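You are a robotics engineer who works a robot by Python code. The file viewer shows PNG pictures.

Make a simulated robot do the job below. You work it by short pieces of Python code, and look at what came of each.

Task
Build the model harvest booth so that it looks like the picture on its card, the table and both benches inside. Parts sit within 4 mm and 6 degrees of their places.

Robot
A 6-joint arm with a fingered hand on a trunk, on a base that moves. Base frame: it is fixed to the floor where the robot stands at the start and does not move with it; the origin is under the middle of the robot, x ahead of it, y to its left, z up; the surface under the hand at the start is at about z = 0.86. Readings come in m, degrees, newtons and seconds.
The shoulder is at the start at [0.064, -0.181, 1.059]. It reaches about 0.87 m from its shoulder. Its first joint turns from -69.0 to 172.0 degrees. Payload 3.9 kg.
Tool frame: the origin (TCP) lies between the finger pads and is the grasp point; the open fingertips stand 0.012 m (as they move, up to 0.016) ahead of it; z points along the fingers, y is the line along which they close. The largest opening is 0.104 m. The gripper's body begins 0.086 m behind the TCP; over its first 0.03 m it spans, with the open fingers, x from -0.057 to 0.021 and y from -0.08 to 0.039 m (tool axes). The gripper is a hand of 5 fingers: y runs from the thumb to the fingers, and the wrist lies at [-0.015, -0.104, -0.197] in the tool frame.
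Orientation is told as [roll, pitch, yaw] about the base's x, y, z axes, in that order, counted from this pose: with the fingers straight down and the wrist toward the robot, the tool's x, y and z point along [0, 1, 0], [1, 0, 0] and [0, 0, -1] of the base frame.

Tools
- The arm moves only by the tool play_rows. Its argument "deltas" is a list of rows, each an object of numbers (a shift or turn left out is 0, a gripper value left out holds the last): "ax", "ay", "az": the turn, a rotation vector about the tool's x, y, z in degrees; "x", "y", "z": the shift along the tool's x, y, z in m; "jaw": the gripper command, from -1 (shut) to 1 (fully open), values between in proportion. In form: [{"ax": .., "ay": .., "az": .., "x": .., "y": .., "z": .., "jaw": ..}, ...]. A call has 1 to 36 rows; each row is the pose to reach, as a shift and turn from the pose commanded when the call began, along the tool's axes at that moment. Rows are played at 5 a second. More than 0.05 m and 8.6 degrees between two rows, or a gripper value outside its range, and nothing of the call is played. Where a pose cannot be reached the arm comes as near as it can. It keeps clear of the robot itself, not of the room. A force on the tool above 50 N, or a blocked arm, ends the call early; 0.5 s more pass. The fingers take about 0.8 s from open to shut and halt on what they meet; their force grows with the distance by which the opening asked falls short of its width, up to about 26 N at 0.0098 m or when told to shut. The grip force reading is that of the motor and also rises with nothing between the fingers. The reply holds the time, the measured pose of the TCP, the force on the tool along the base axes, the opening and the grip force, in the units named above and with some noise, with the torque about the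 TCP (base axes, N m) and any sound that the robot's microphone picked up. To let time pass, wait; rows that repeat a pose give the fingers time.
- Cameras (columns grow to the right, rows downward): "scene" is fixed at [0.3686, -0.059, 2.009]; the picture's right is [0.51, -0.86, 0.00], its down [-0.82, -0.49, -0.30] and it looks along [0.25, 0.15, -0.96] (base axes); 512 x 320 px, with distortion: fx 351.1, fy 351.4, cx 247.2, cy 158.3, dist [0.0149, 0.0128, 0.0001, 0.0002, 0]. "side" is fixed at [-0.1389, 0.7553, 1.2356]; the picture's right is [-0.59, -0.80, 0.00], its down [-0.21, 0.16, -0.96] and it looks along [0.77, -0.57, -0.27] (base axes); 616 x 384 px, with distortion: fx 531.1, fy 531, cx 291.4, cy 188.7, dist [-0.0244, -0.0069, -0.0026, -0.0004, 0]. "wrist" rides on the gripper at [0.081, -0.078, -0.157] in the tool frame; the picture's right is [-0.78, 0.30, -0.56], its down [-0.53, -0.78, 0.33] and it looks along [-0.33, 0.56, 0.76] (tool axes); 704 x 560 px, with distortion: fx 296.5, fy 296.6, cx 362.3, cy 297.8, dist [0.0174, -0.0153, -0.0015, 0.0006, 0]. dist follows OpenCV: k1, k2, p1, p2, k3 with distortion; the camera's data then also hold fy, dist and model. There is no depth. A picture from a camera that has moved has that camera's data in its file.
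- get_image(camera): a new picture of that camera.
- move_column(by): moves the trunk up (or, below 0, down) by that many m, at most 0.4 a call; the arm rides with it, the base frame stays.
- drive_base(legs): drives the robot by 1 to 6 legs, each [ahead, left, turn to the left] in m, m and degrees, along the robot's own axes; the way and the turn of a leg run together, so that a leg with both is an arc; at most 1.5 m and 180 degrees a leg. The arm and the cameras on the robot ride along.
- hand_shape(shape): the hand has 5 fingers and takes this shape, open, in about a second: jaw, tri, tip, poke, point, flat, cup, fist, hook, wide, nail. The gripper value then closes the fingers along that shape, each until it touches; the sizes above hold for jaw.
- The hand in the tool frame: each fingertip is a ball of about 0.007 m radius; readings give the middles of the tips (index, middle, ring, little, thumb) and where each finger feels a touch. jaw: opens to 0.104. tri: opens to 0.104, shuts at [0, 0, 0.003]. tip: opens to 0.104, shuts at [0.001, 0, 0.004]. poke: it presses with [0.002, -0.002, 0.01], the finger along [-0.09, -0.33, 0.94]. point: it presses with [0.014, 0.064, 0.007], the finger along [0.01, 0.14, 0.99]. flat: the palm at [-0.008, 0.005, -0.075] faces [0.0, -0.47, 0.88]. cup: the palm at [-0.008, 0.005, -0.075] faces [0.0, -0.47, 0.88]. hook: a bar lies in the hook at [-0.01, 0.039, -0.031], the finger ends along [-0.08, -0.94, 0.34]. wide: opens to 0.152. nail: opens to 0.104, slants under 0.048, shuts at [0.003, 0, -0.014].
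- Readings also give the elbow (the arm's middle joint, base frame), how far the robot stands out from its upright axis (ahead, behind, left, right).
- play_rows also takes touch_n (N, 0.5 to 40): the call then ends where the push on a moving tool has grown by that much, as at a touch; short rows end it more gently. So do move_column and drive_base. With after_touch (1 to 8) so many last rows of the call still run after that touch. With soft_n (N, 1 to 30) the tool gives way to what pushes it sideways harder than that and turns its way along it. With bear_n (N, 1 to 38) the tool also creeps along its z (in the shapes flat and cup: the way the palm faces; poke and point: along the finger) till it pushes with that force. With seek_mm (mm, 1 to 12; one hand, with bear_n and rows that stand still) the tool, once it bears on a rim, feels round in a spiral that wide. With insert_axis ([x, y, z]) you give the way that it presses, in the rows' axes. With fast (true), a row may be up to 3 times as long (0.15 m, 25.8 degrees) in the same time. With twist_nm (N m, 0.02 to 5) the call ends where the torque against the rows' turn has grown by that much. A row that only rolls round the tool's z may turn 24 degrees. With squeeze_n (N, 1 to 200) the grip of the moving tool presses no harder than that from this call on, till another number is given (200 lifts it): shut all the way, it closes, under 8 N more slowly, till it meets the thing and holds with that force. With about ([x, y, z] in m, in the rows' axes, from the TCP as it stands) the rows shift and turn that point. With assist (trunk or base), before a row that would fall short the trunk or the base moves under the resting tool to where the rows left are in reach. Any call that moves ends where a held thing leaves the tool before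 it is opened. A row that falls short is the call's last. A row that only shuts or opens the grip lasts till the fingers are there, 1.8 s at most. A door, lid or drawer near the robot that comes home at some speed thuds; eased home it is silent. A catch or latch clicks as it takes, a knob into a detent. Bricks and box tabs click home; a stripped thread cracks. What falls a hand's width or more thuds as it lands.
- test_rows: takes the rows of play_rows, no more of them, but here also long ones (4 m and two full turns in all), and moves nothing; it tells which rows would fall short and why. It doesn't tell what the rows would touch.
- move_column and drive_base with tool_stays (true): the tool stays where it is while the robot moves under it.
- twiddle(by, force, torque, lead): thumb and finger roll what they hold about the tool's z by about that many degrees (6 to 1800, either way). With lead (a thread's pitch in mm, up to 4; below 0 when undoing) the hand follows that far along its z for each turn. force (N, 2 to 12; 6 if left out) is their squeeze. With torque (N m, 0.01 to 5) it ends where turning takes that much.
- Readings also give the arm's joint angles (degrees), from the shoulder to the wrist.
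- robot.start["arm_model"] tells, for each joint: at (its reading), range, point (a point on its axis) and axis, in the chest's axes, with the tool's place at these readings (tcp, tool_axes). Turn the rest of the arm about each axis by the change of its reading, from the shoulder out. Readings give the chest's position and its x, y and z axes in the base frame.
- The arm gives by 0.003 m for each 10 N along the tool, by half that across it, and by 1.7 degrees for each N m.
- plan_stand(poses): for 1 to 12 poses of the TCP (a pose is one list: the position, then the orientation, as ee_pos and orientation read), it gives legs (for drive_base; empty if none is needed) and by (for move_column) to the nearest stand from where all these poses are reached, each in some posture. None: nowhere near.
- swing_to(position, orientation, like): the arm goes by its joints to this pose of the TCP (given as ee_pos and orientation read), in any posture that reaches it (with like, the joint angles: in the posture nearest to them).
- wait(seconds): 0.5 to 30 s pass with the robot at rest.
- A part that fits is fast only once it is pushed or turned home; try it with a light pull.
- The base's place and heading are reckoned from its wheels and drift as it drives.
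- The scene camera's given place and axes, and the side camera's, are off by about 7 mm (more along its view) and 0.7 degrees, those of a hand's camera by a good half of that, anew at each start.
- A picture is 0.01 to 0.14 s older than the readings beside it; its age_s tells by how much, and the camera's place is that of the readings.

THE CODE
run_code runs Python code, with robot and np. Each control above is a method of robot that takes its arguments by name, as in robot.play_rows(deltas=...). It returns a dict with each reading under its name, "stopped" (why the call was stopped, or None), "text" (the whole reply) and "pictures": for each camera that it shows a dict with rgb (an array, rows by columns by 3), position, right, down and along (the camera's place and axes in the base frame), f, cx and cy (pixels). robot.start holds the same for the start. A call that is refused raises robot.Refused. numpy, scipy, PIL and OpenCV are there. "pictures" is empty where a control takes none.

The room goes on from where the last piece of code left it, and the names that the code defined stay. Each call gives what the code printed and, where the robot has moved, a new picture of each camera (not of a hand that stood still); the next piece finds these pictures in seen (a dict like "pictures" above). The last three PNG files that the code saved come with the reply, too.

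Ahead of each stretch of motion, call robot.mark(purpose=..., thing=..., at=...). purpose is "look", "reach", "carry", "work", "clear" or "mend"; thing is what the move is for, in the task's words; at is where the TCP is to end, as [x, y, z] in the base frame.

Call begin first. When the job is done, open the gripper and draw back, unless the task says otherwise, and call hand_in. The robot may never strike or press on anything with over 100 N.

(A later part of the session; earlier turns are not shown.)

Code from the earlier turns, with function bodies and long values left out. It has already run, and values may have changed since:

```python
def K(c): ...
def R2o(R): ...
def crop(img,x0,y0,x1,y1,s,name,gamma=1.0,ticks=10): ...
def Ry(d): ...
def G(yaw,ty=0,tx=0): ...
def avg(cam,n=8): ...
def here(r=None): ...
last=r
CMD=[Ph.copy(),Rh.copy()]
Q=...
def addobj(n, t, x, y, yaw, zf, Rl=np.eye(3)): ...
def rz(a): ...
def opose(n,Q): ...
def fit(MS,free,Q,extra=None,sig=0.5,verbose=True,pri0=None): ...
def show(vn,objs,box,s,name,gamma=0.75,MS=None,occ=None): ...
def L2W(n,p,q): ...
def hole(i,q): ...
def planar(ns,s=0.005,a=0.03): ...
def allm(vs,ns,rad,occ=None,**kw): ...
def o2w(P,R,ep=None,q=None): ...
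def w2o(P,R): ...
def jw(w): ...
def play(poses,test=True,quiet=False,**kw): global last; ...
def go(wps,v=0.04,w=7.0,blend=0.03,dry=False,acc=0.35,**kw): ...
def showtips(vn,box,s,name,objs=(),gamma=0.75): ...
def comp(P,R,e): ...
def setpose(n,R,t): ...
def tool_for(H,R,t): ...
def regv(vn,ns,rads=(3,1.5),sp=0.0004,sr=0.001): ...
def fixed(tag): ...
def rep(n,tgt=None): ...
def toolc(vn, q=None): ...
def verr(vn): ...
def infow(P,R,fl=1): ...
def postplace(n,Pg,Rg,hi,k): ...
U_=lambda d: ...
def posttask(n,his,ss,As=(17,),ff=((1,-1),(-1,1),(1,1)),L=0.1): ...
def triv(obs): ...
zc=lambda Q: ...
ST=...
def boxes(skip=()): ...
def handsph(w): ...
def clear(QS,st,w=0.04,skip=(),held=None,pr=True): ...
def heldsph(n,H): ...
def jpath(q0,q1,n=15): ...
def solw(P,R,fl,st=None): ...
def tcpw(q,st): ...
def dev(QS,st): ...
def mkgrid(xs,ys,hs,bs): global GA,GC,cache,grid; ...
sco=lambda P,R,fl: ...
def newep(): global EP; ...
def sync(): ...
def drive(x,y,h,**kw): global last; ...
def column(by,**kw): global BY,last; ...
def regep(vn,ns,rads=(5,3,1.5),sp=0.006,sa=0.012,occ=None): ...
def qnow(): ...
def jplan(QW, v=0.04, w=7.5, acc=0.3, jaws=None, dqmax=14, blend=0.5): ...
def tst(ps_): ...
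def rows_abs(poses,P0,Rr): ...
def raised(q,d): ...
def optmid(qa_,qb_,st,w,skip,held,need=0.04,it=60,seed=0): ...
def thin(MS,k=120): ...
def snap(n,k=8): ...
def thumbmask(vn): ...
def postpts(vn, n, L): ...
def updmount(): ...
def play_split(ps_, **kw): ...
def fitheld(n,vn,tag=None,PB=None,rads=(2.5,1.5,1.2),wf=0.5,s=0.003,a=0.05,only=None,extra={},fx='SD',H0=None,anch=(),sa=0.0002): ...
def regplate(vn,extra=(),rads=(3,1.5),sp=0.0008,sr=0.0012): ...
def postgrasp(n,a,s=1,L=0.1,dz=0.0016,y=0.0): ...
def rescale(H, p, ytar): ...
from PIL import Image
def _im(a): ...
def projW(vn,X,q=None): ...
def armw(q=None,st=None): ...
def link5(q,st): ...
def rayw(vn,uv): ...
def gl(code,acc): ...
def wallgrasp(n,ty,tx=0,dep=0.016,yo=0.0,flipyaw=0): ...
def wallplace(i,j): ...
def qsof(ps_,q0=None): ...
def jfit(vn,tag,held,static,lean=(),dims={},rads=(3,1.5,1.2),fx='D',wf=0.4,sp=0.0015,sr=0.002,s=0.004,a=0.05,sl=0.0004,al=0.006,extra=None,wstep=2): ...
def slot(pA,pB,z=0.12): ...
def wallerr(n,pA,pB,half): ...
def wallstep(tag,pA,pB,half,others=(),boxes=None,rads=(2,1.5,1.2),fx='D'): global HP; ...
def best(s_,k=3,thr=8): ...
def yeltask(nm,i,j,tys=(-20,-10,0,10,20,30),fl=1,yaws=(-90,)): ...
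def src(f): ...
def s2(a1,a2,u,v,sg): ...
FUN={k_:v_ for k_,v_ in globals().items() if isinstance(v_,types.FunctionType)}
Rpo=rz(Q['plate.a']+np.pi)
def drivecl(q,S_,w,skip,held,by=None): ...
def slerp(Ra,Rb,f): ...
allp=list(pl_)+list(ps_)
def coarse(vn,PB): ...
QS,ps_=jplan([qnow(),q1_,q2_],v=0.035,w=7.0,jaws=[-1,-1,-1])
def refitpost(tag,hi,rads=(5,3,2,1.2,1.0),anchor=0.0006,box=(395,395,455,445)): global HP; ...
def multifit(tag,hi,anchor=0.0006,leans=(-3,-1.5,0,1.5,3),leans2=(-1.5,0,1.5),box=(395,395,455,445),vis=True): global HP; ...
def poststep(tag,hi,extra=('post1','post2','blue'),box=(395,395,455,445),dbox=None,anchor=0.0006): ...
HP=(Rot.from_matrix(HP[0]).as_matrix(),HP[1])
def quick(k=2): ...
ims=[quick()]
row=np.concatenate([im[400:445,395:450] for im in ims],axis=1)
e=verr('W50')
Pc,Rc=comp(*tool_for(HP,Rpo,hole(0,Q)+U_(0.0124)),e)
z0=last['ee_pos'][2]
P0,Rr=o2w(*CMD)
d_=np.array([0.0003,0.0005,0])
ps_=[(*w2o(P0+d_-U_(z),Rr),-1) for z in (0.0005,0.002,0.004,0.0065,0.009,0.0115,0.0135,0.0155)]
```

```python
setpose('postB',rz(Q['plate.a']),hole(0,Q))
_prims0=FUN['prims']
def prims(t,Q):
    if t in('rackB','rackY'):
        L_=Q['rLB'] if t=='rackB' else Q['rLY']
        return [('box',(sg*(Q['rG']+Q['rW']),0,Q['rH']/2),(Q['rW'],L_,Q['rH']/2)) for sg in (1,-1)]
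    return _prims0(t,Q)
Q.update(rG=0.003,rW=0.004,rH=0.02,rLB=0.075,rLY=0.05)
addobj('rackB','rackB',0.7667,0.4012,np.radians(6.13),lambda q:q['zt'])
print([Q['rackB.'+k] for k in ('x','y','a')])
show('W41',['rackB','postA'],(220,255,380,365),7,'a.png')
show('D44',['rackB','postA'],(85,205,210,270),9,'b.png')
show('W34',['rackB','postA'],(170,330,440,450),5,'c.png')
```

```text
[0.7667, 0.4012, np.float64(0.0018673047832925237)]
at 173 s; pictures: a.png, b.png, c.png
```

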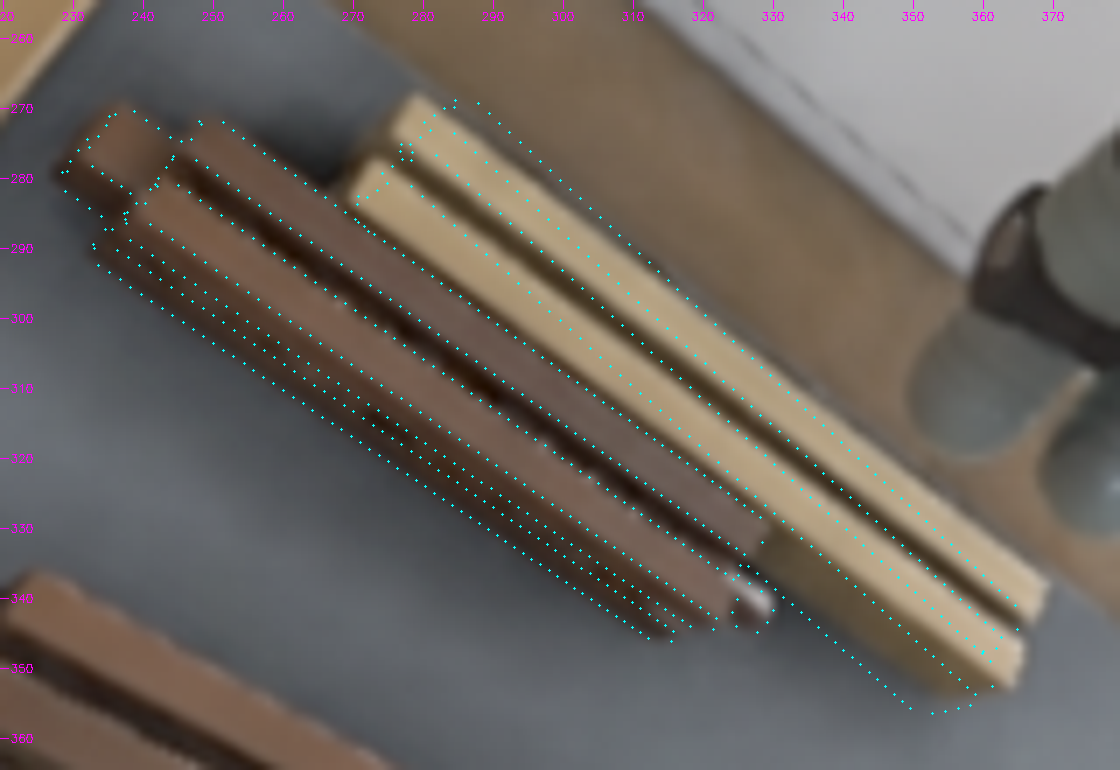

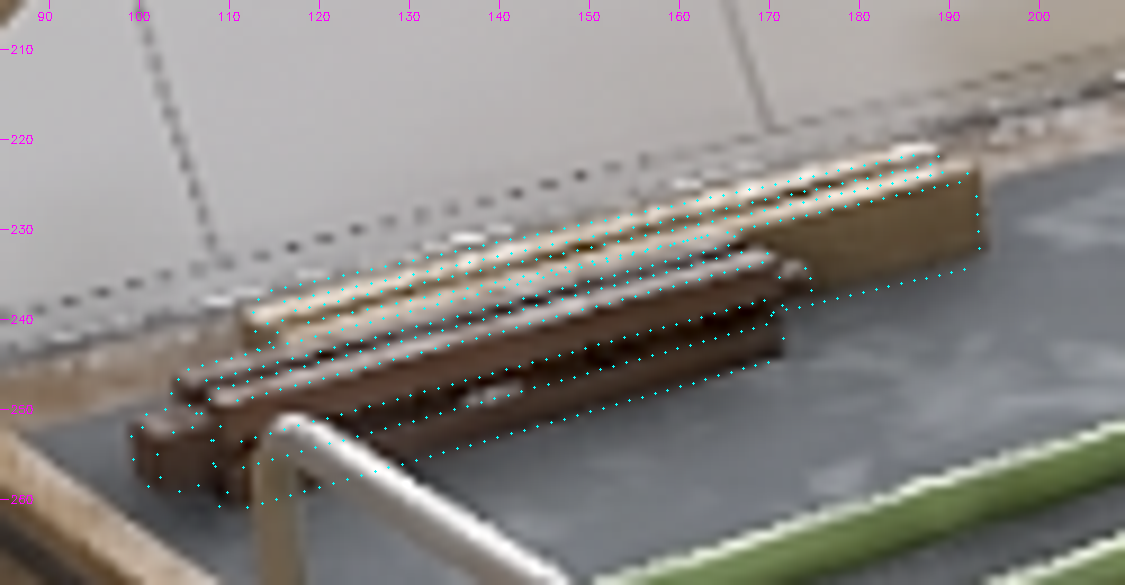

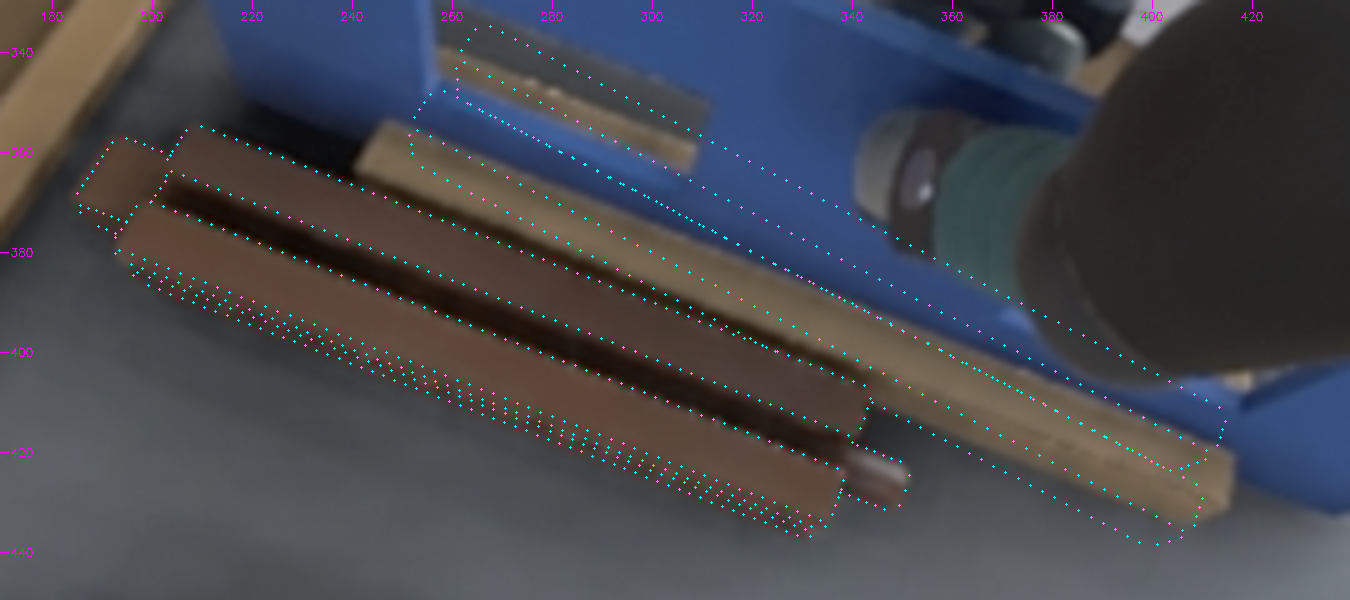

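```python
Q['rackB.a']=np.radians(6.13); Q['rLB']=0.079
for rad in (3,2,1.2):
    M_=allm(['W41'],['rackB'],rad,step=2,occ=['postA','rackB'])
    F_=allm(['D44','S44'],['rackB'],1.2,step=2,occ=['postA','rackB'])
    for m in F_: m['w']=m['w']*0.5
    G_=[m for m in allm(['W34'],['rackB'],min(rad,2),step=2,occ=['postA','rackB'],only=(1,))]
    fit(M_+F_+G_,{**planar(['rackB'],0.002,0.01),'rG':0.001,'rW':0.001,'rH':0.003,'rLB':0.003},Q,verbose=False)
print({k:round(Q[k],4) for k in ('rG','rW','rH','rLB')}); rep('rackB')
Rk,tk=opose('rackB',Q)
for L_ in (0,0.06,0.1,0.12): print(L_,Rk.T@(L2W('postA',(0,0,L_),Q)-tk))
show('W41',['rackB','postA'],(220,255,380,365),7,'a.png')
show('D44',['rackB','postA'],(85,205,210,270),9,'b.png')
show('W34',['rackB','postA'],(170,330,440,450),5,'c.png')
```

```text
{'rG': 0.0028, 'rW': 0.0048, 'rH': 0.0205, 'rLB': 0.0791}
rackB [0.7661 0.4017 0.8678] [0.   0.   6.14]
0 [-0.0262  0.1056  0.0109]
0.06 [-0.0263  0.0456  0.0109]
0.1 [-0.0264  0.0056  0.0109]
0.12 [-0.0264 -0.0144  0.0109]
at 173 s; pictures: a.png, b.png, c.png
```

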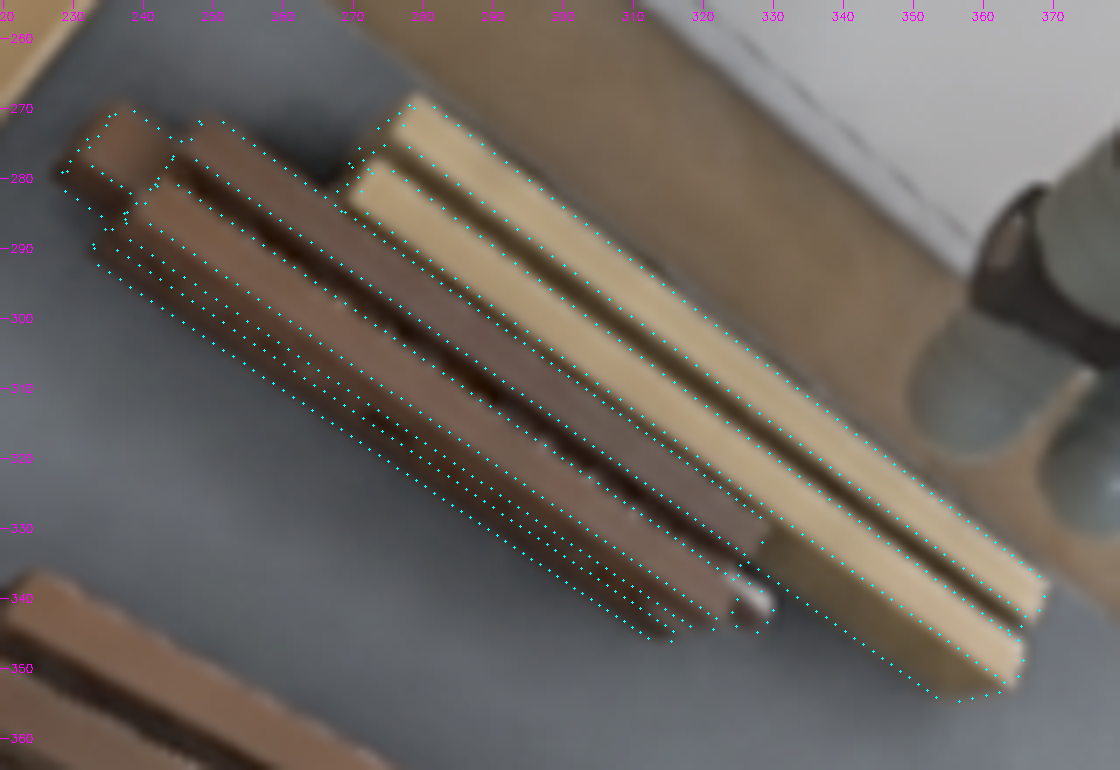

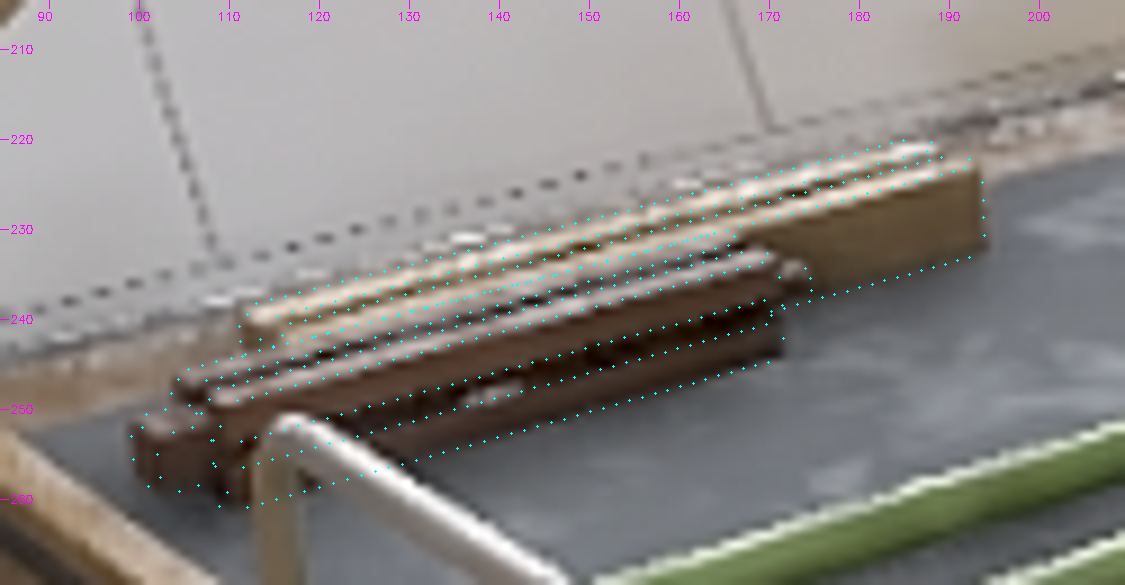

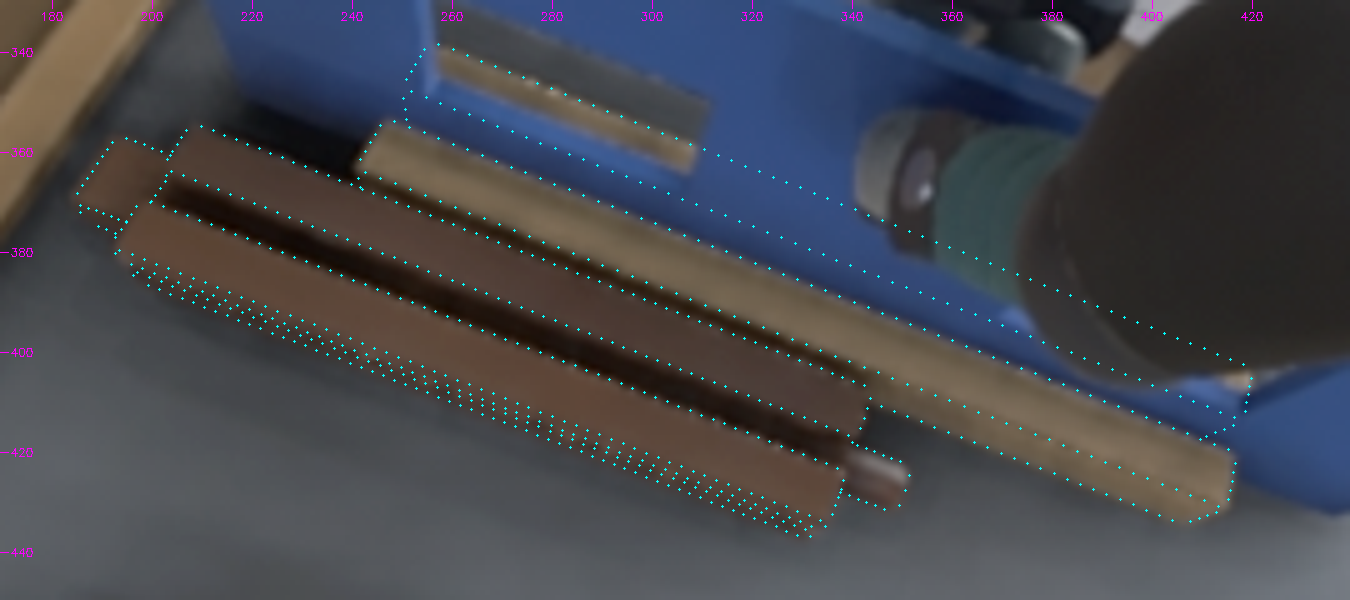

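```python
ST.pop('rackB',None)
n='postA'
PgA,RgA=postgrasp('postA',17.5,-1); print(PgA,R2o(RgA))
Rq,tq=opose(n,Q)
dy=RgA[:,1]
tipm=np.array([-0.009,0.0,0.004])
ztop=Q['zt']+2*Q['sW']
Prake=PgA.copy(); Prake[2]=ztop+0.007-(RgA@tipm)[2]; print('rake TCP',Prake)
for P_,R_ in [(Prake+U_(0.03),RgA),(Prake,RgA),(Prake-dy*0.028,RgA),(PgA-dy*0.028,G(-7,17.5)),(PgA-dy*0.028+U_(0.05),G(-7,17.5))]: print(infow(P_,R_,1))
PpA,RpA=postplace('postA',PgA,RgA,3,1); print(PpA,R2o(RpA)); print(infow(PpA,RpA,1),infow(PpA+U_(0.04),RpA,1))
clear([solw(PpA,RpA,1)],here(),0.02,skip=(n,))
P0,Rr=o2w(*CMD)
q_b=solw(P0+np.array([-0.02,0,0.018]),Rr,1); q_c=solw(P0+np.array([-0.04,0.005,0.068]),Rr,1)
qpre2=solw(Prake+U_(0.07),RgA,1); qpre=solw(Prake+U_(0.014),RgA,1)
print(q_c,qpre2)
qm=optmid(q_c,qpre2,here(),0.03,('postA',),None)
QS,ps_=jplan([qnow(),q_b,q_c,qm,qpre2,qpre],v=0.04,w=7.5,jaws=[jw(0.045),jw(0.045),jw(0.045),jw(0.03),jw(0.015),jw(0.012)])
cl=clear(QS,here(),0.04)
for p_,q in zip(ps_,QS): print(np.round(o2w(p_[0],p_[1])[0],3),np.round(R2o(p_[1])),np.round(q).astype(int))
```

```text
[0.7394 0.4034 0.8834] [17.5     0.      6.0596]
rake TCP [0.7394 0.4034 0.9031]
q [ 58.  -4.   0.  46.   1. -62.  23.] m 14 slack 0.029 elbow [0.35 0.25 1.09]
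q [ 57.  -4.   0.  41.   1. -56.  23.] m 14 slack 0.022 elbow [0.35 0.25 1.08]
q [ 50.  -5.   0.  56.  -0. -63.  23.] m 12 slack 0.048 elbow [0.32 0.25 1.05]
q [ 48.  -8.   0.  53. -14. -59.  40.] m 8 slack 0.043 elbow [0.31 0.26 1.04]
q [ 50.  -8.   0.  59. -13. -67.  39.] m 8 slack 0.055 elbow [0.31 0.26 1.05]
[ 0.6947 -0.3066  0.9805] [-72.5     0.      1.866]
q [ 30.  45.   0.  44. -38. -40.   5.] m 42 slack 0.027 elbow [ 0.29 -0.05  1.05] q [ 29.  48.   0.  51. -30. -45.  -2.] m 49 slack 0.039 elbow [ 0.29 -0.06  1.06]
  clear {}
[ -9.1591  54.8174   0.     106.8613 -22.6195 -70.1691 165.6161] [ 59.4567  -3.8296   0.      49.876    0.7095 -67.3824  23.4174]
  mid [ 35.  28.   0.  97.   1. -89.  94.] [ 0.595  0.045 18.533]
Traceback (most recent call last):
  File "code147", line 17, in <module>
    QS,ps_=jplan([qnow(),q_b,q_c,qm,qpre2,qpre],v=0.04,w=7.5,jaws=[jw(0.045),jw(0.045),jw(0.045),jw(0.03),jw(0.015),jw(0.012)])
           ~~~~~^^^^^^^^^^^^^^^^^^^^^^^^^^^^^^^^^^^^^^^^^^^^^^^^^^^^^^^^^^^^^^^^^^^^^^^^^^^^^^^^^^^^^^^^^^^^^^^^^^^^^^^^^^^^^^^
  File "code59", line 6, in jplan
    QW=np.array(QW); n=len(QW); D=[];TT=[]
ValueError: setting an array element with a sequence. The requested array has an inhomogeneous shape after 1 dimensions. The detected shape was (6,) + inhomogeneous part.
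at 173 s; pictures: none, as the robot has not moved
```

```python
print(qm)
qm=qm[0] if isinstance(qm,tuple) else qm
q_c=solw(P0+np.array([-0.035,0.012,0.065]),Rr@Ry(4),1); print(q_c,R2o(Rr@Ry(4)))
QS,ps_=jplan([qnow(),q_b,q_c,qm,qpre2,qpre],v=0.04,w=7.5,jaws=[jw(0.045),jw(0.045),jw(0.045),jw(0.03),jw(0.015),jw(0.012)])
cl=clear(QS,here(),0.04)
for p_,q in zip(ps_,QS): print(np.round(o2w(p_[0],p_[1])[0],3),np.round(R2o(p_[1])),np.round(q).astype(int))
allp=[(CMD[0].copy(),CMD[1].copy(),jw(0.045))]+list(ps_)
tst(allp)
```

```text
[array([ -9.1591,  54.8174,   0.    , 106.8613, -22.6195, -70.1691, 165.6161]), array([ -0.3825,  50.6404,   0.    , 107.9   , -17.1631, -76.2346, 153.467 ]), array([  7.838 ,  46.3343,   0.    , 107.8864, -12.3453, -81.1552, 141.3722]), array([ 15.5024,  41.8991,   0.    , 106.8206,  -8.1661, -84.9306, 129.3319]), array([ 22.6107,  37.3347,   0.    , 104.7025,  -4.6256, -87.561 , 117.346 ]), array([ 29.1629,  32.6411,   0.    , 101.5321,  -1.7236, -89.0464, 105.4145]), array([ 35.1589,  27.8185,   0.    ,  97.3095,   0.5398, -89.3867,  93.5374]), array([ 40.5988,  22.8666,   0.    ,  92.0346,   2.1646, -88.5819,  81.7147]), array([ 45.4827,  17.7857,   0.    ,  85.7074,   3.1508, -86.6321,  69.9464]), array([ 49.8103,  12.5756,   0.    ,  78.3279,   3.4983, -83.5373,  58.2326]), array([ 53.5819,   7.2363,   0.    ,  69.8962,   3.2073, -79.2974,  46.5731]), array([ 56.7974,   1.7679,   0.    ,  60.4122,   2.2777, -73.9124,  34.9681]), array([ 59.4567,  -3.8296,   0.    ,  49.876 ,   0.7095, -67.3824,  23.4174])]
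[ -6.5411  49.3986   0.     103.8009 -29.6712 -66.5921 166.6327] [ 76.997   -0.0229 -86.7191]
Traceback (most recent call last):
  File "code148", line 4, in <module>
    QS,ps_=jplan([qnow(),q_b,q_c,qm,qpre2,qpre],v=0.04,w=7.5,jaws=[jw(0.045),jw(0.045),jw(0.045),jw(0.03),jw(0.015),jw(0.012)])
           ~~~~~^^^^^^^^^^^^^^^^^^^^^^^^^^^^^^^^^^^^^^^^^^^^^^^^^^^^^^^^^^^^^^^^^^^^^^^^^^^^^^^^^^^^^^^^^^^^^^^^^^^^^^^^^^^^^^^
  File "code59", line 6, in jplan
    QW=np.array(QW); n=len(QW); D=[];TT=[]
ValueError: setting an array element with a sequence. The requested array has an inhomogeneous shape after 1 dimensions. The detected shape was (6,) + inhomogeneous part.
at 173 s; pictures: none, as the robot has not moved
```

```python
cur=qm
W_=[qnow(),q_b]+list(cur[::2])+[qpre]
jaws=[jw(0.045)]*3+[jw(w_) for w_ in np.linspace(0.045,0.014,len(cur[::2])-1)]+[jw(0.012)]
QS,ps_=jplan(W_,v=0.04,w=7.5,jaws=jaws)
cl=clear(QS,here(),0.04)
for p_,q in zip(ps_,QS): print(np.round(o2w(p_[0],p_[1])[0],3),np.round(R2o(p_[1])),np.round(q).astype(int))
allp=[(CMD[0].copy(),CMD[1].copy(),jw(0.045))]+list(ps_)
tst(allp)
```

```text
clear {'thumb': (0.007, 'postB', 0), 'fing': (0.012, 'postB', 0), 'ring': (0.027, 'postB', 0)}
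[ 0.671 -0.085  0.988] [ 73.  -0. -87.] [  0  42   0  91 -33 -58 162]
[ 0.658 -0.086  1.007] [ 73.  -0. -87.] [ -4  46   0  97 -30 -62 163]
[ 0.646 -0.082  1.04 ] [ 73.   0. -88.] [ -7  52   0 104 -24 -69 164]
[ 0.652 -0.069  1.06 ] [ 67.   2. -89.] [  1  50   0 107 -16 -77 151]
[ 0.664 -0.048  1.066] [ 61.   4. -87.] [ 10  45   0 107 -11 -82 137]
[ 0.676 -0.022  1.067] [ 55.   5. -83.] [ 17  40   0 106  -7 -85 126]
[0.687 0.006 1.068] [ 50.   6. -78.] [ 23  37   0 104  -4 -87 115]
[0.698 0.034 1.067] [ 47.   6. -72.] [ 28  33   0 101  -2 -88 106]
[0.709 0.063 1.066] [ 44.   7. -66.] [ 33  29   0  98   0 -89  98]
[0.719 0.093 1.065] [ 41.   7. -59.] [ 37  26   0  95   1 -89  89]
[0.728 0.124 1.062] [ 39.   7. -52.] [ 40  23   0  91   2 -88  82]
[0.736 0.155 1.058] [ 36.   6. -46.] [ 44  19   0  87   3 -87  74]
[0.743 0.187 1.053] [ 34.   6. -39.] [ 47  16   0  83   3 -85  67]
[0.749 0.22  1.046] [ 32.   5. -32.] [ 49  13   0  79   3 -83  59]
[0.753 0.253 1.037] [ 30.   4. -25.] [ 51  10   0  74   3 -81  53]
[0.754 0.286 1.025] [ 28.   3. -18.] [ 54   7   0  69   3 -78  46]
[0.754 0.319 1.011] [ 25.   2. -12.] [ 55   4   0  63   2 -75  39]
[0.75  0.352 0.996] [22.  1. -5.] [ 57   1   0  58   2 -72  33]
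[0.744 0.385 0.981] [19.  0.  2.] [ 59  -2   0  53   1 -69  27]
[0.74  0.403 0.952] [18.  0.  5.] [ 59  -4   0  48   1 -64  23]
[0.74  0.404 0.929] [18.  0.  6.] [ 58  -4   0  45   1 -61  23]
[0.739 0.403 0.917] [18. -0.  6.] [ 57  -4   0  43   1 -59  23]
23 every row is in reach
at 173 s; pictures: scene, wrist, side
```

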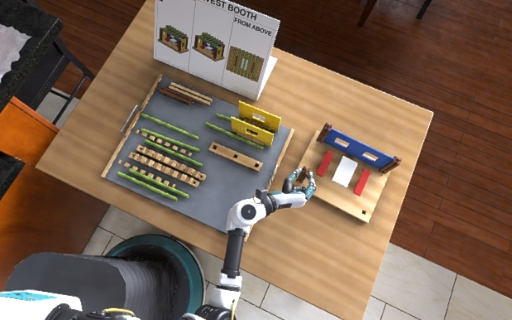

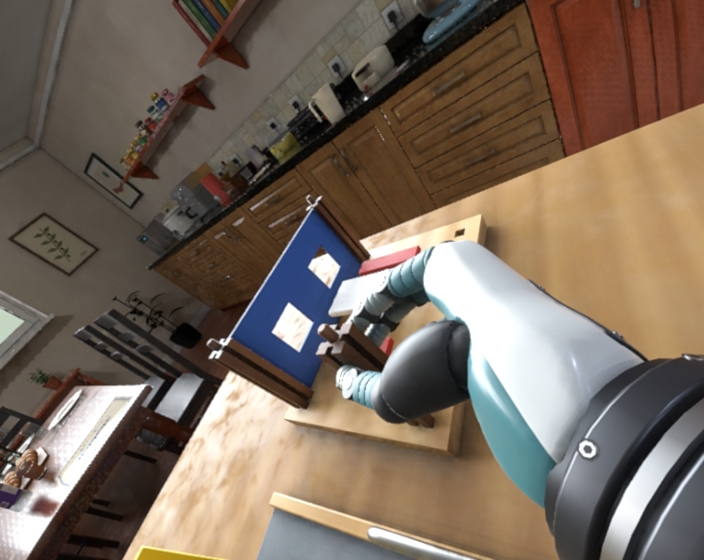

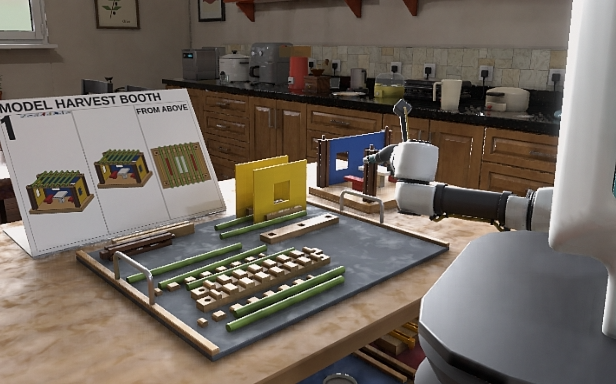

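```python
robot.mark(purpose="clear",thing="post",at=[float(v) for v in allp[3][0]])
r=play(allp[:4],quiet=True) if False else None
robot.mark(purpose="reach",thing="post",at=[float(v) for v in allp[-1][0]])
r=play(allp)
snap('W53'); fixed('53'); thumbmask('W53')
regv('W53',['postA','rackB','pole5'],rads=(5,3,1.5),sp=0.003,sr=0.003)
print(verr('W53'),toolc('W53')[0])
showtips('W53',(120,200,520,520),3,'a.png',objs=['postA','rackB','pole5'])
show('D53',['plate','post1','post2','blue','postB'],(300,115,400,215),10,'b.png')
```

```text
{'stopped': None, 'clock': 179.4, 'ee_pos': [0.7477, 0.398, 0.9177], 'orientation': [17.7, 0.0, 5.3], 'ft_force': [-1.3, -0.4, 0.1], 'torque': [0.01, 0.01, 0.03], 'gripper_width': 0.0098, 'grasp_force': 0.0}
fingertips: [[0.0091, 0.0134, 0.0042], [-0.0088, 0.013, 0.0043], [-0.0245, -0.0067, -0.0572], [-0.0355, -0.0082, -0.0635], [-0.0004, -0.013, 0.0027]]
joints allow a turn about the tool's z of: [40.0, -40.0]
W53 reg [ 0.0008  0.0003 -0.0001  0.0008 -0.0007 -0.0001] 384 0.15
(array([ 0.0024,  0.0019, -0.0004]), array([[ 1.    ,  0.0052, -0.0002],
       [-0.0052,  1.    , -0.004 ],
       [ 0.0002,  0.004 ,  1.    ]])) [0.7418 0.4053 0.9167]
at 179 s; pictures: scene, wrist, side, a.png, b.png
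```

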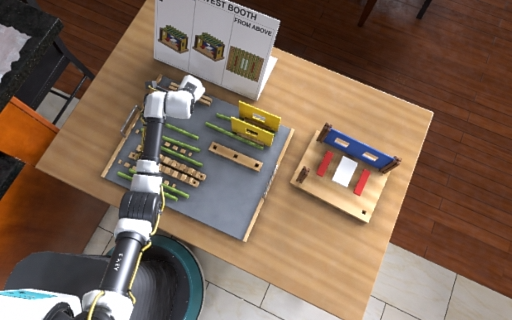

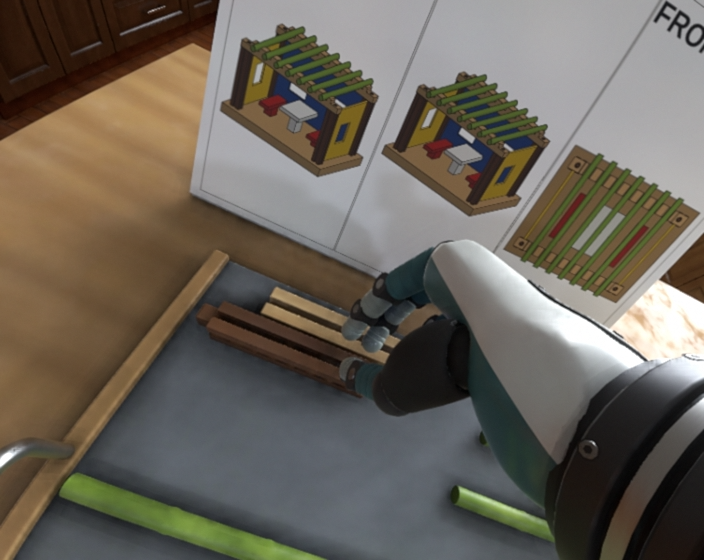

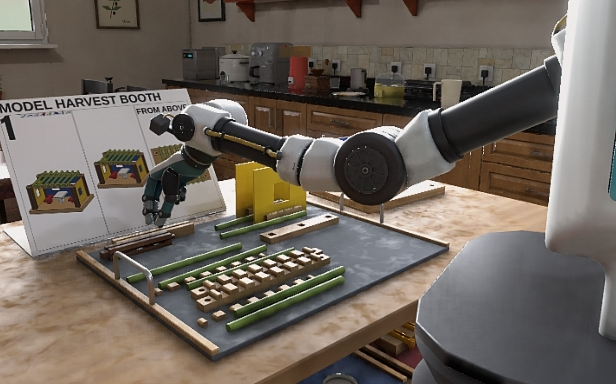

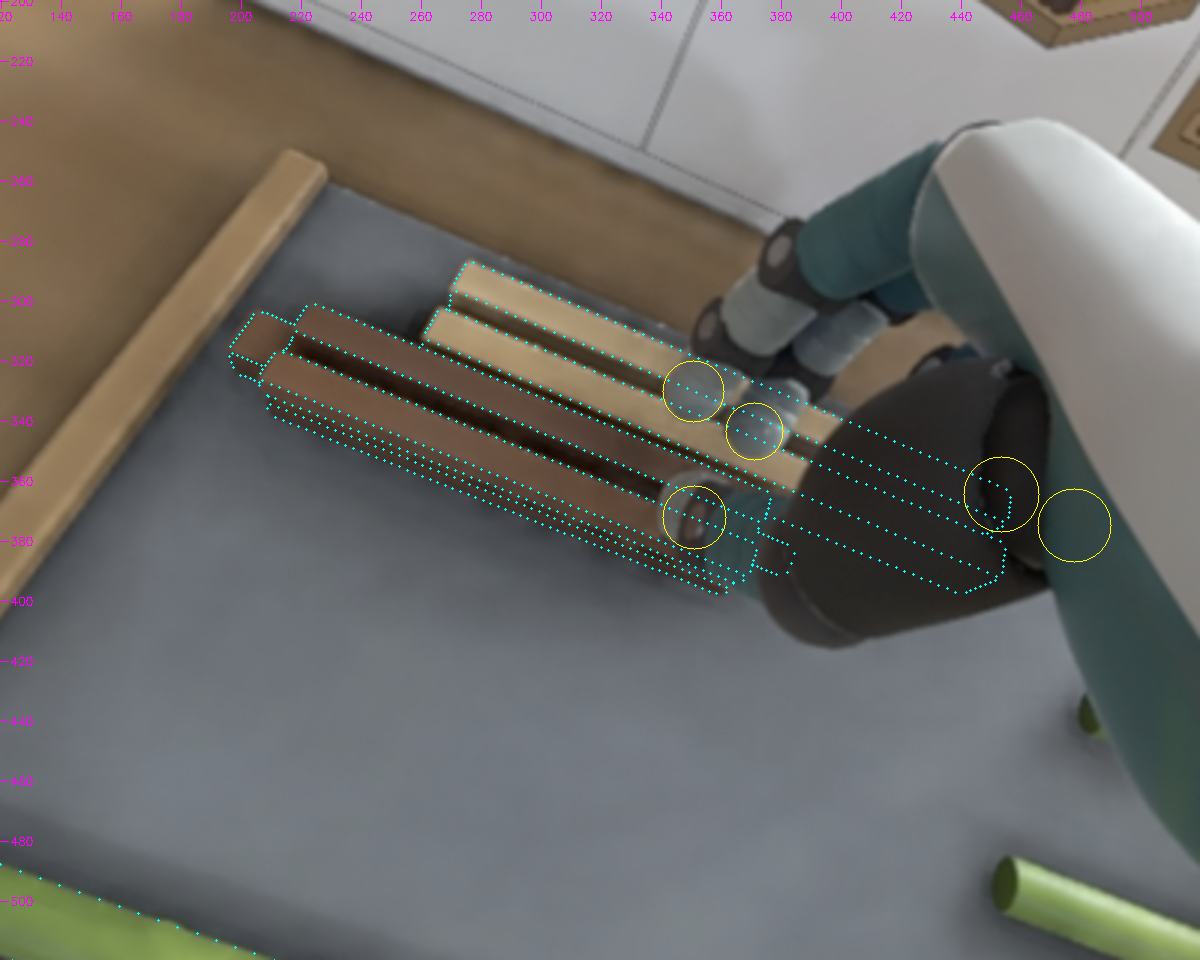

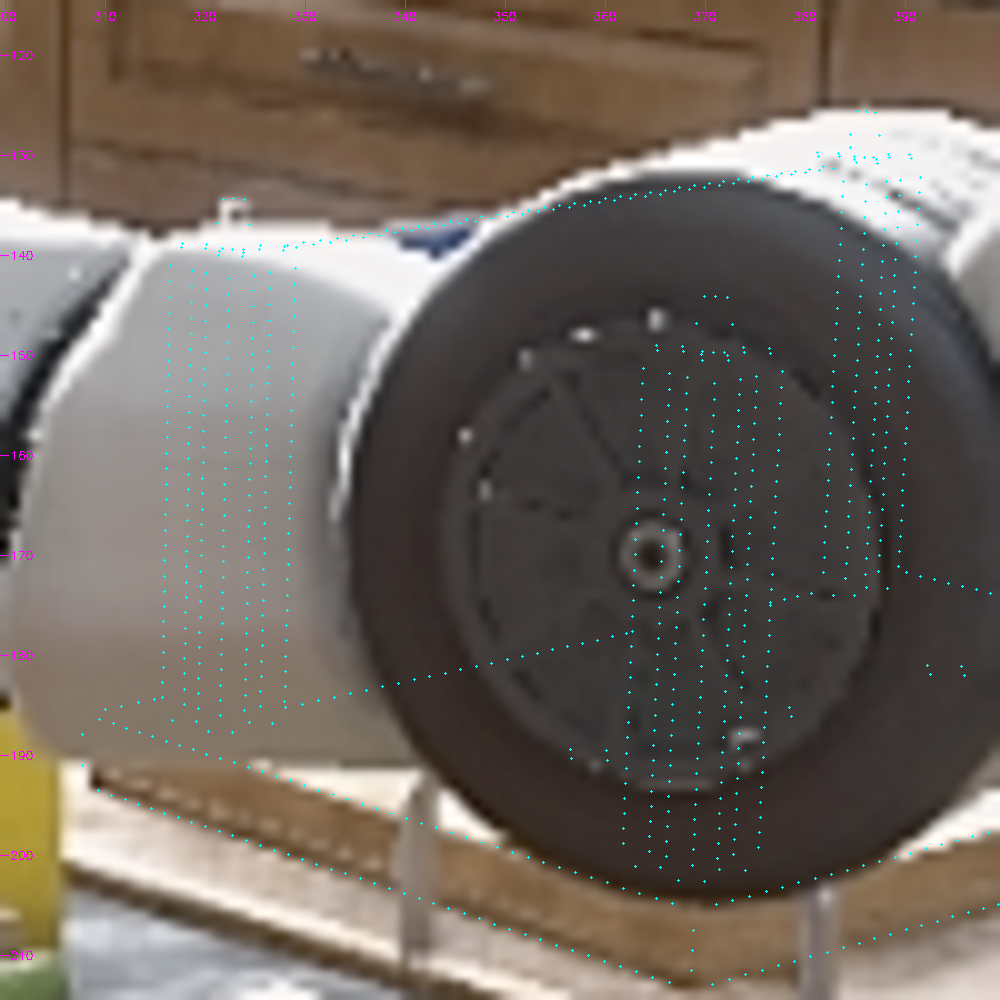

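```python
CARD=avg('wrist',16)
crop(CARD['rgb'],495,135,704,310,6,'a.png',0.8)
crop(CARD['rgb'],210,15,390,185,6,'b.png',0.8)
e=verr('W53')
Pr_=Prake-dy*0.0007
Pc,Rc=comp(Pr_,RgA,e)
robot.mark(purpose="reach",thing="post",at=[float(v) for v in w2o(Pc,Rc)[0]])
ps_=[(*w2o(Pc+U_(z),Rc),jw(0.012)) for z in (0.010,0.0055,0.002,0.0,-0.0015,-0.003)]
r=play(ps_,touch_n=2.5)
print(last['stopped'],last.get('touch'))
snap('W54'); thumbmask('W54')
regv('W54',['rackB','pole5','postA'],rads=(2,1.5),sp=0.002,sr=0.003)
Pt,Rt=toolc('W54'); Rq,tq=opose(n,Q)
tipw=Pt+Rt@np.array(last['fingertips'][1]); print('tip',tipw,'post frame',Rq.T@(tipw-tq), tipw[2]-ztop)
showtips('W54',(250,280,450,440),6,'c.png',objs=['postA','rackB'])
```

```text
{'stopped': "stopped in row 6: the force on the tool changed by as much as was asked; the commanded pose now lies on the row's line, as far along as the tool got", 'clock': 181.2, 'ee_pos': [0.7445, 0.3939, 0.9055], 'orientation': [17.3, -0.2, 5.8], 'ft_force': [0.0, 0.2, 1.0], 'torque': [-0.01, 0.0, -0.01], 'gripper_width': 0.0122, 'grasp_force': 0.0}
fingertips: [[0.0091, 0.0134, 0.0042], [-0.0088, 0.013, 0.0043], [-0.025, -0.0073, -0.0555], [-0.0366, -0.0081, -0.062], [-0.001, -0.0142, 0.0037]]
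touch: [-, [-0.0133, 0.0106, 0.0122], -, -, -]
joints allow a turn about the tool's z of: [40.0, -40.0]
stopped in row 6: the force on the tool changed by as much as was asked; the commanded pose now lies on the row's line, as far along as the tool got
stopped in row 6: the force on the tool changed by as much as was asked; the commanded pose now lies on the row's line, as far along as the tool got [None, [-0.0133, 0.0106, 0.0122], None, None, None]
W54 reg [-0.0012 -0.0005  0.0011  0.0001 -0.0054 -0.0019] 339 0.26
tip [0.751  0.3963 0.9001] post frame [ 0.0214 -0.0108  0.1093] 0.010553607657007524
at 181 s; pictures: scene, wrist, side, a.png, b.png, c.png
```

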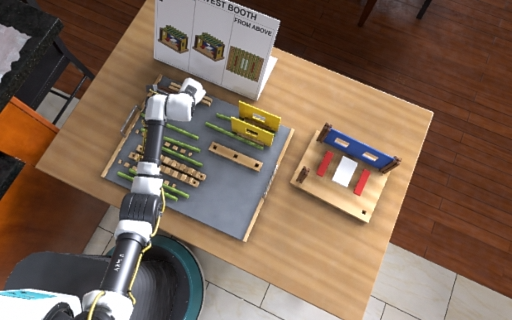

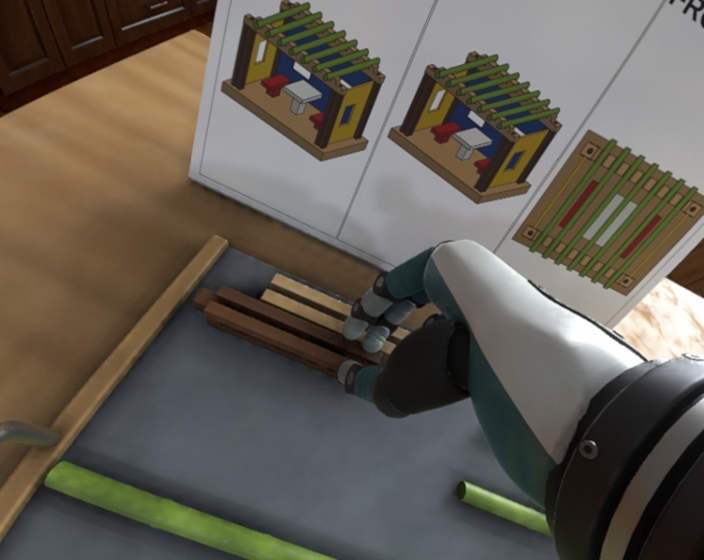

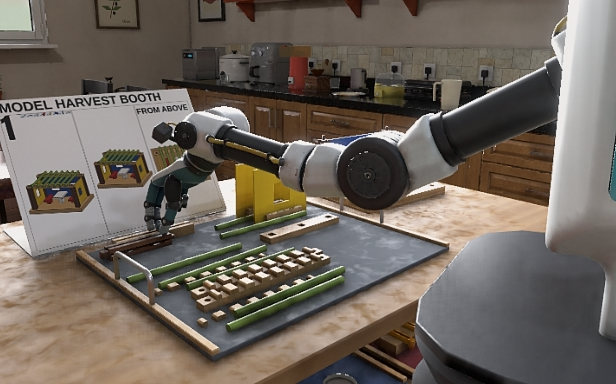

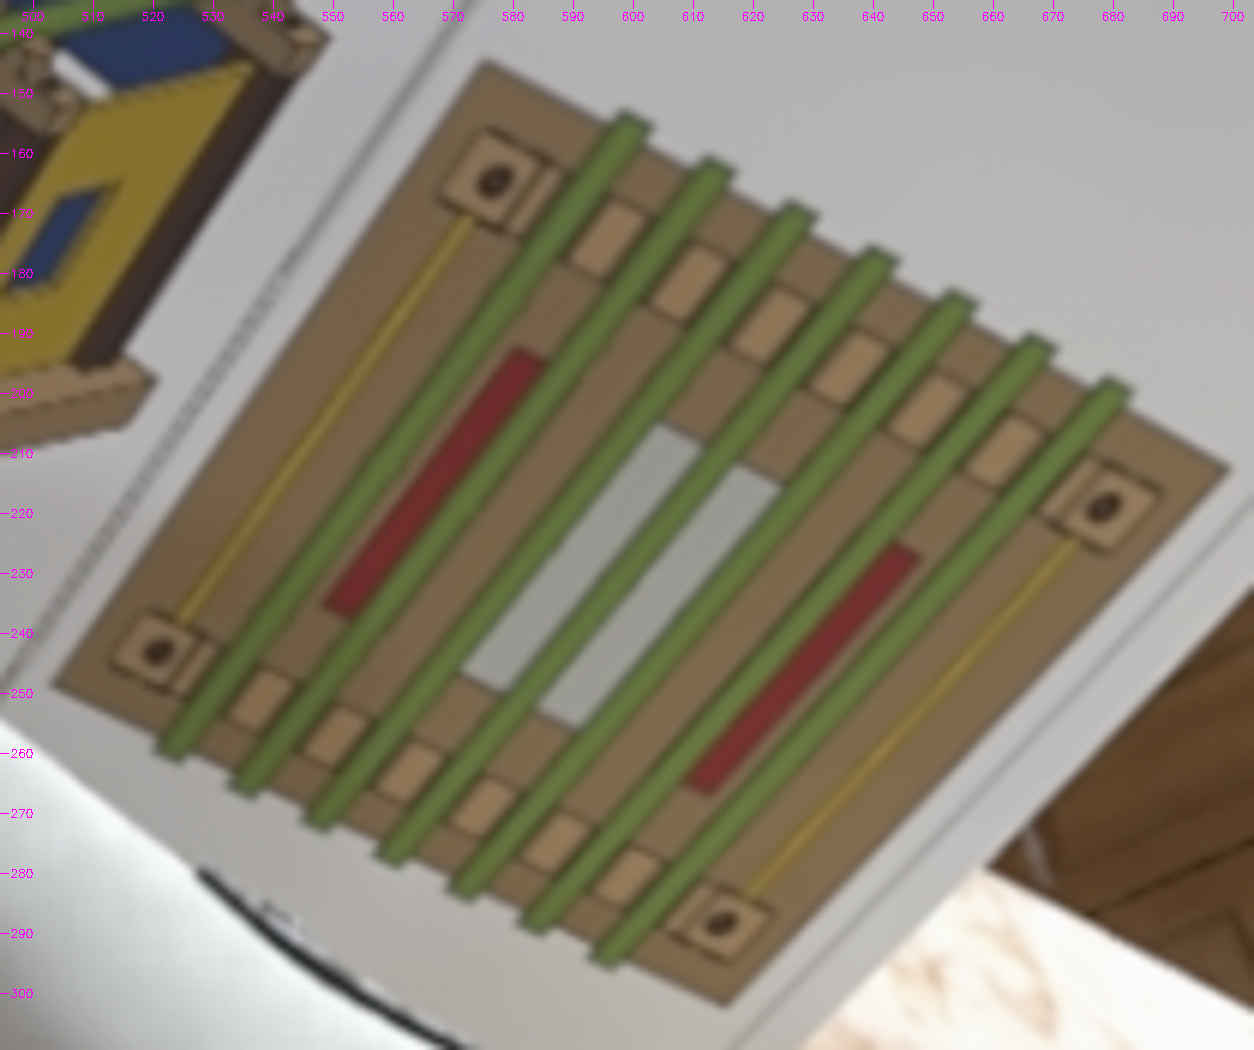

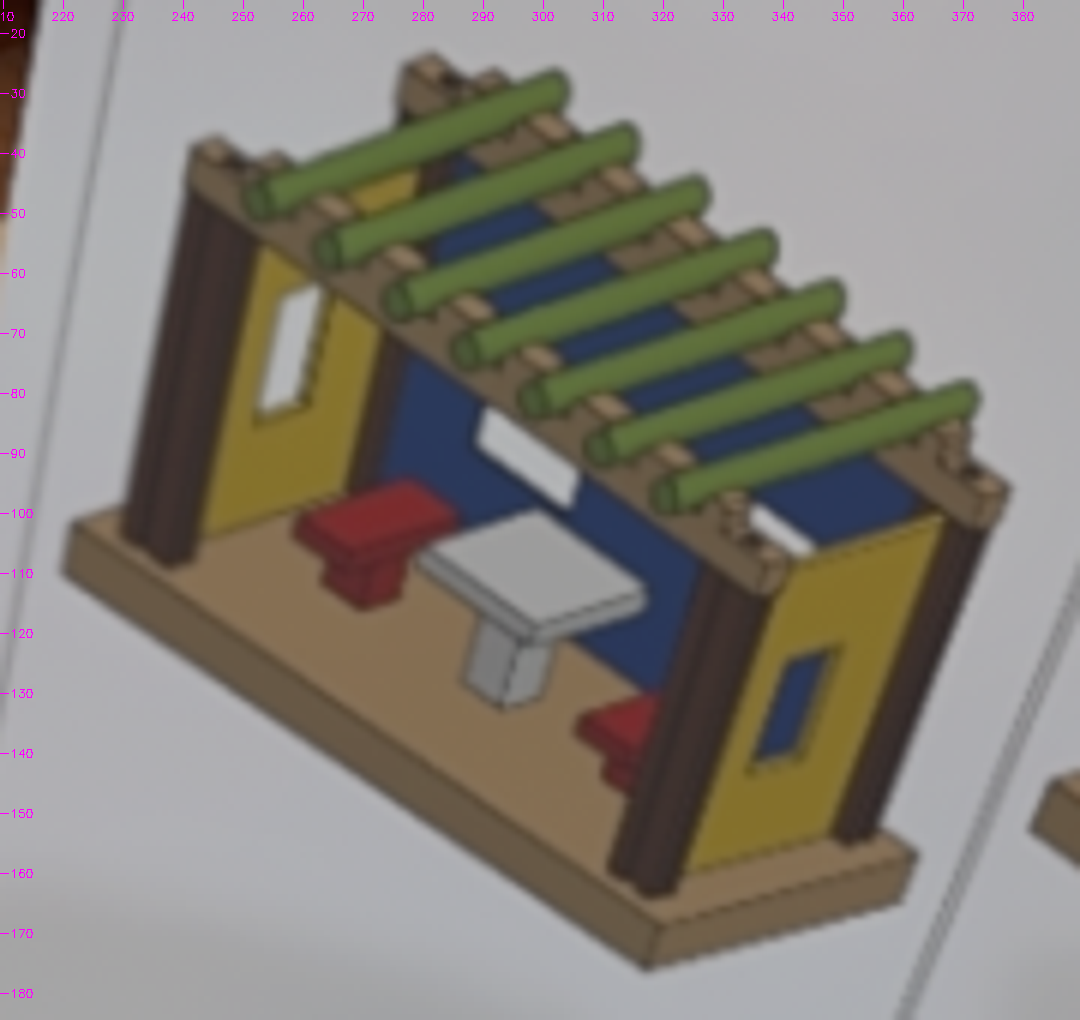

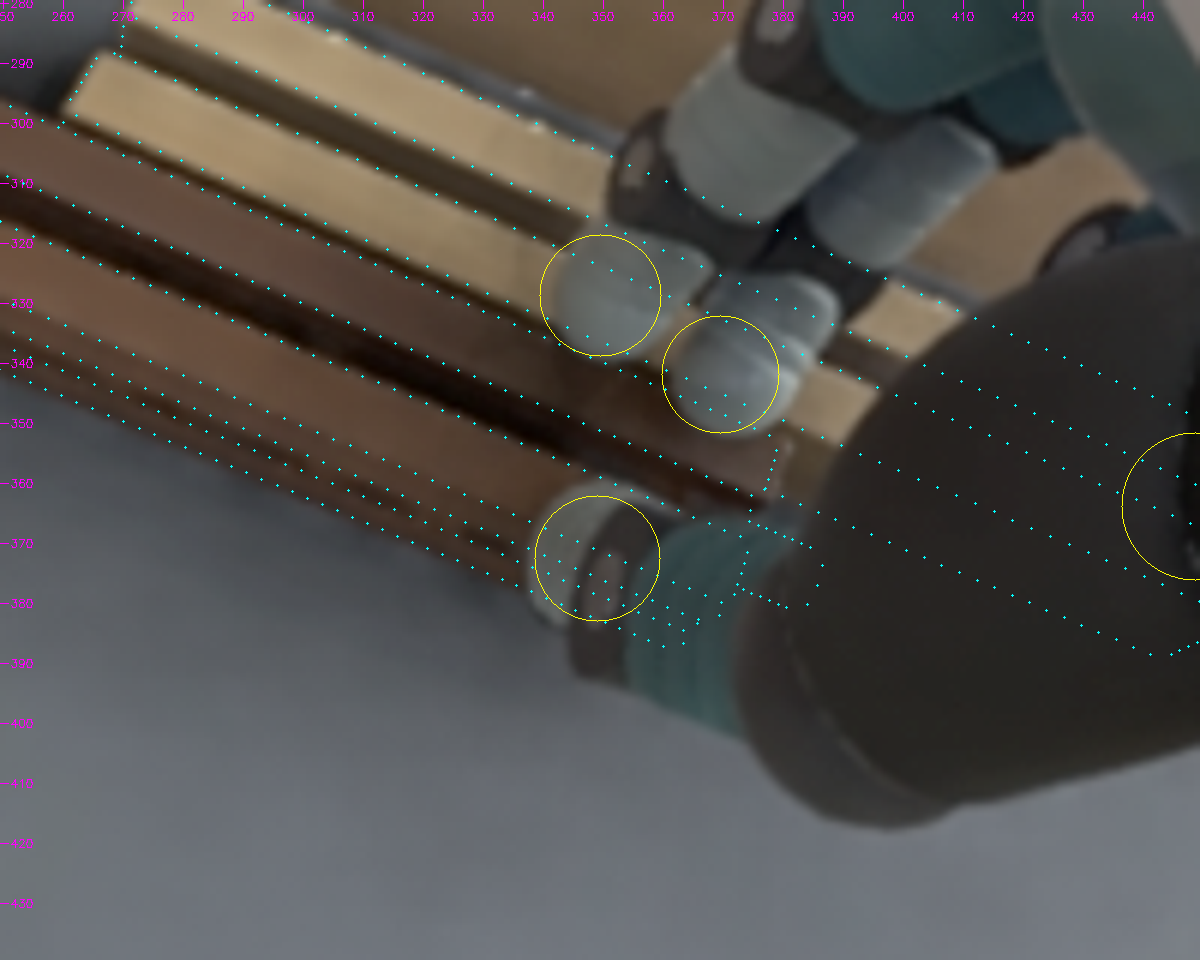

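```python
P0,Rr=o2w(*CMD)
robot.mark(purpose="work",thing="post",at=[float(v) for v in w2o(P0-dy*0.028,Rr)[0]])
ps_=[(*w2o(P0-dy*d_,Rr),jw(0.012)) for d_ in (0.001,0.004,0.008,0.013,0.018,0.023,0.0265,0.028)]
r=play(ps_,bear_n=3)
print(last['text'][:600])
snap('W55'); fixed('55'); thumbmask('W55')
regv('W55',['rackB','pole5'],rads=(3,1.5),sp=0.002,sr=0.003)
showtips('W55',(150,220,500,470),4,'c.png',objs=['postA','rackB'])
```

```text
{'stopped': None, 'clock': 183.1, 'ee_pos': [0.7159, 0.3931, 0.9027], 'orientation': [17.2, -0.4, 5.9], 'ft_force': [1.8, 0.9, 3.1], 'torque': [-0.05, -0.06, 0.02], 'gripper_width': 0.0126, 'grasp_force': 0.1}
fingertips: [[0.0091, 0.0134, 0.0042], [-0.0079, 0.0135, 0.004], [-0.025, -0.0073, -0.0555], [-0.0366, -0.0081, -0.062], [-0.001, -0.0142, 0.0037]]
touch: [-, [-0.0119, 0.0149, 0.0106], -, -, -]
joints allow a turn about the tool's z of: [50.0, -60.0]
clock: 183.1
ee_pos: [0.7159, 0.3931, 0.9027]
orientation: [17.2, -0.4, 5.9]
ft_force: [1.8, 0.9, 3.1]
torque: [-0.05, -0.06, 0.02]
gripper_width: 0.0126
grasp_force: 0.1
shape: tri
fingertips: [[0.0091, 0.0134, 0.0042], [-0.0079, 0.0135, 0.004], [-0.025, -0.0073, -0.0555], [-0.0366, -0.0081, -0.062], [-0.001, -0.0142, 0.0037]]
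touch: [-, [-0.0119, 0.0149, 0.0106], -, -, -]
joint angles: [47.7, -5.1, 0.0, 59.6, -1.0, -65.0, 23.0]
elbow: [0.3145, 0.247, 1.0403]
joints allow a turn about the tool's z of: [50.0, -60.0]
trunk travel left (down, up): [-0.351, 0.106]
robot x, y, heading: [0.0046, 0.
W55 reg [ 0.0014  0.0009  0.0001  0.0006  0.0008 -0.0028] 202 0.14
at 183 s; pictures: scene, wrist, side, c.png
```

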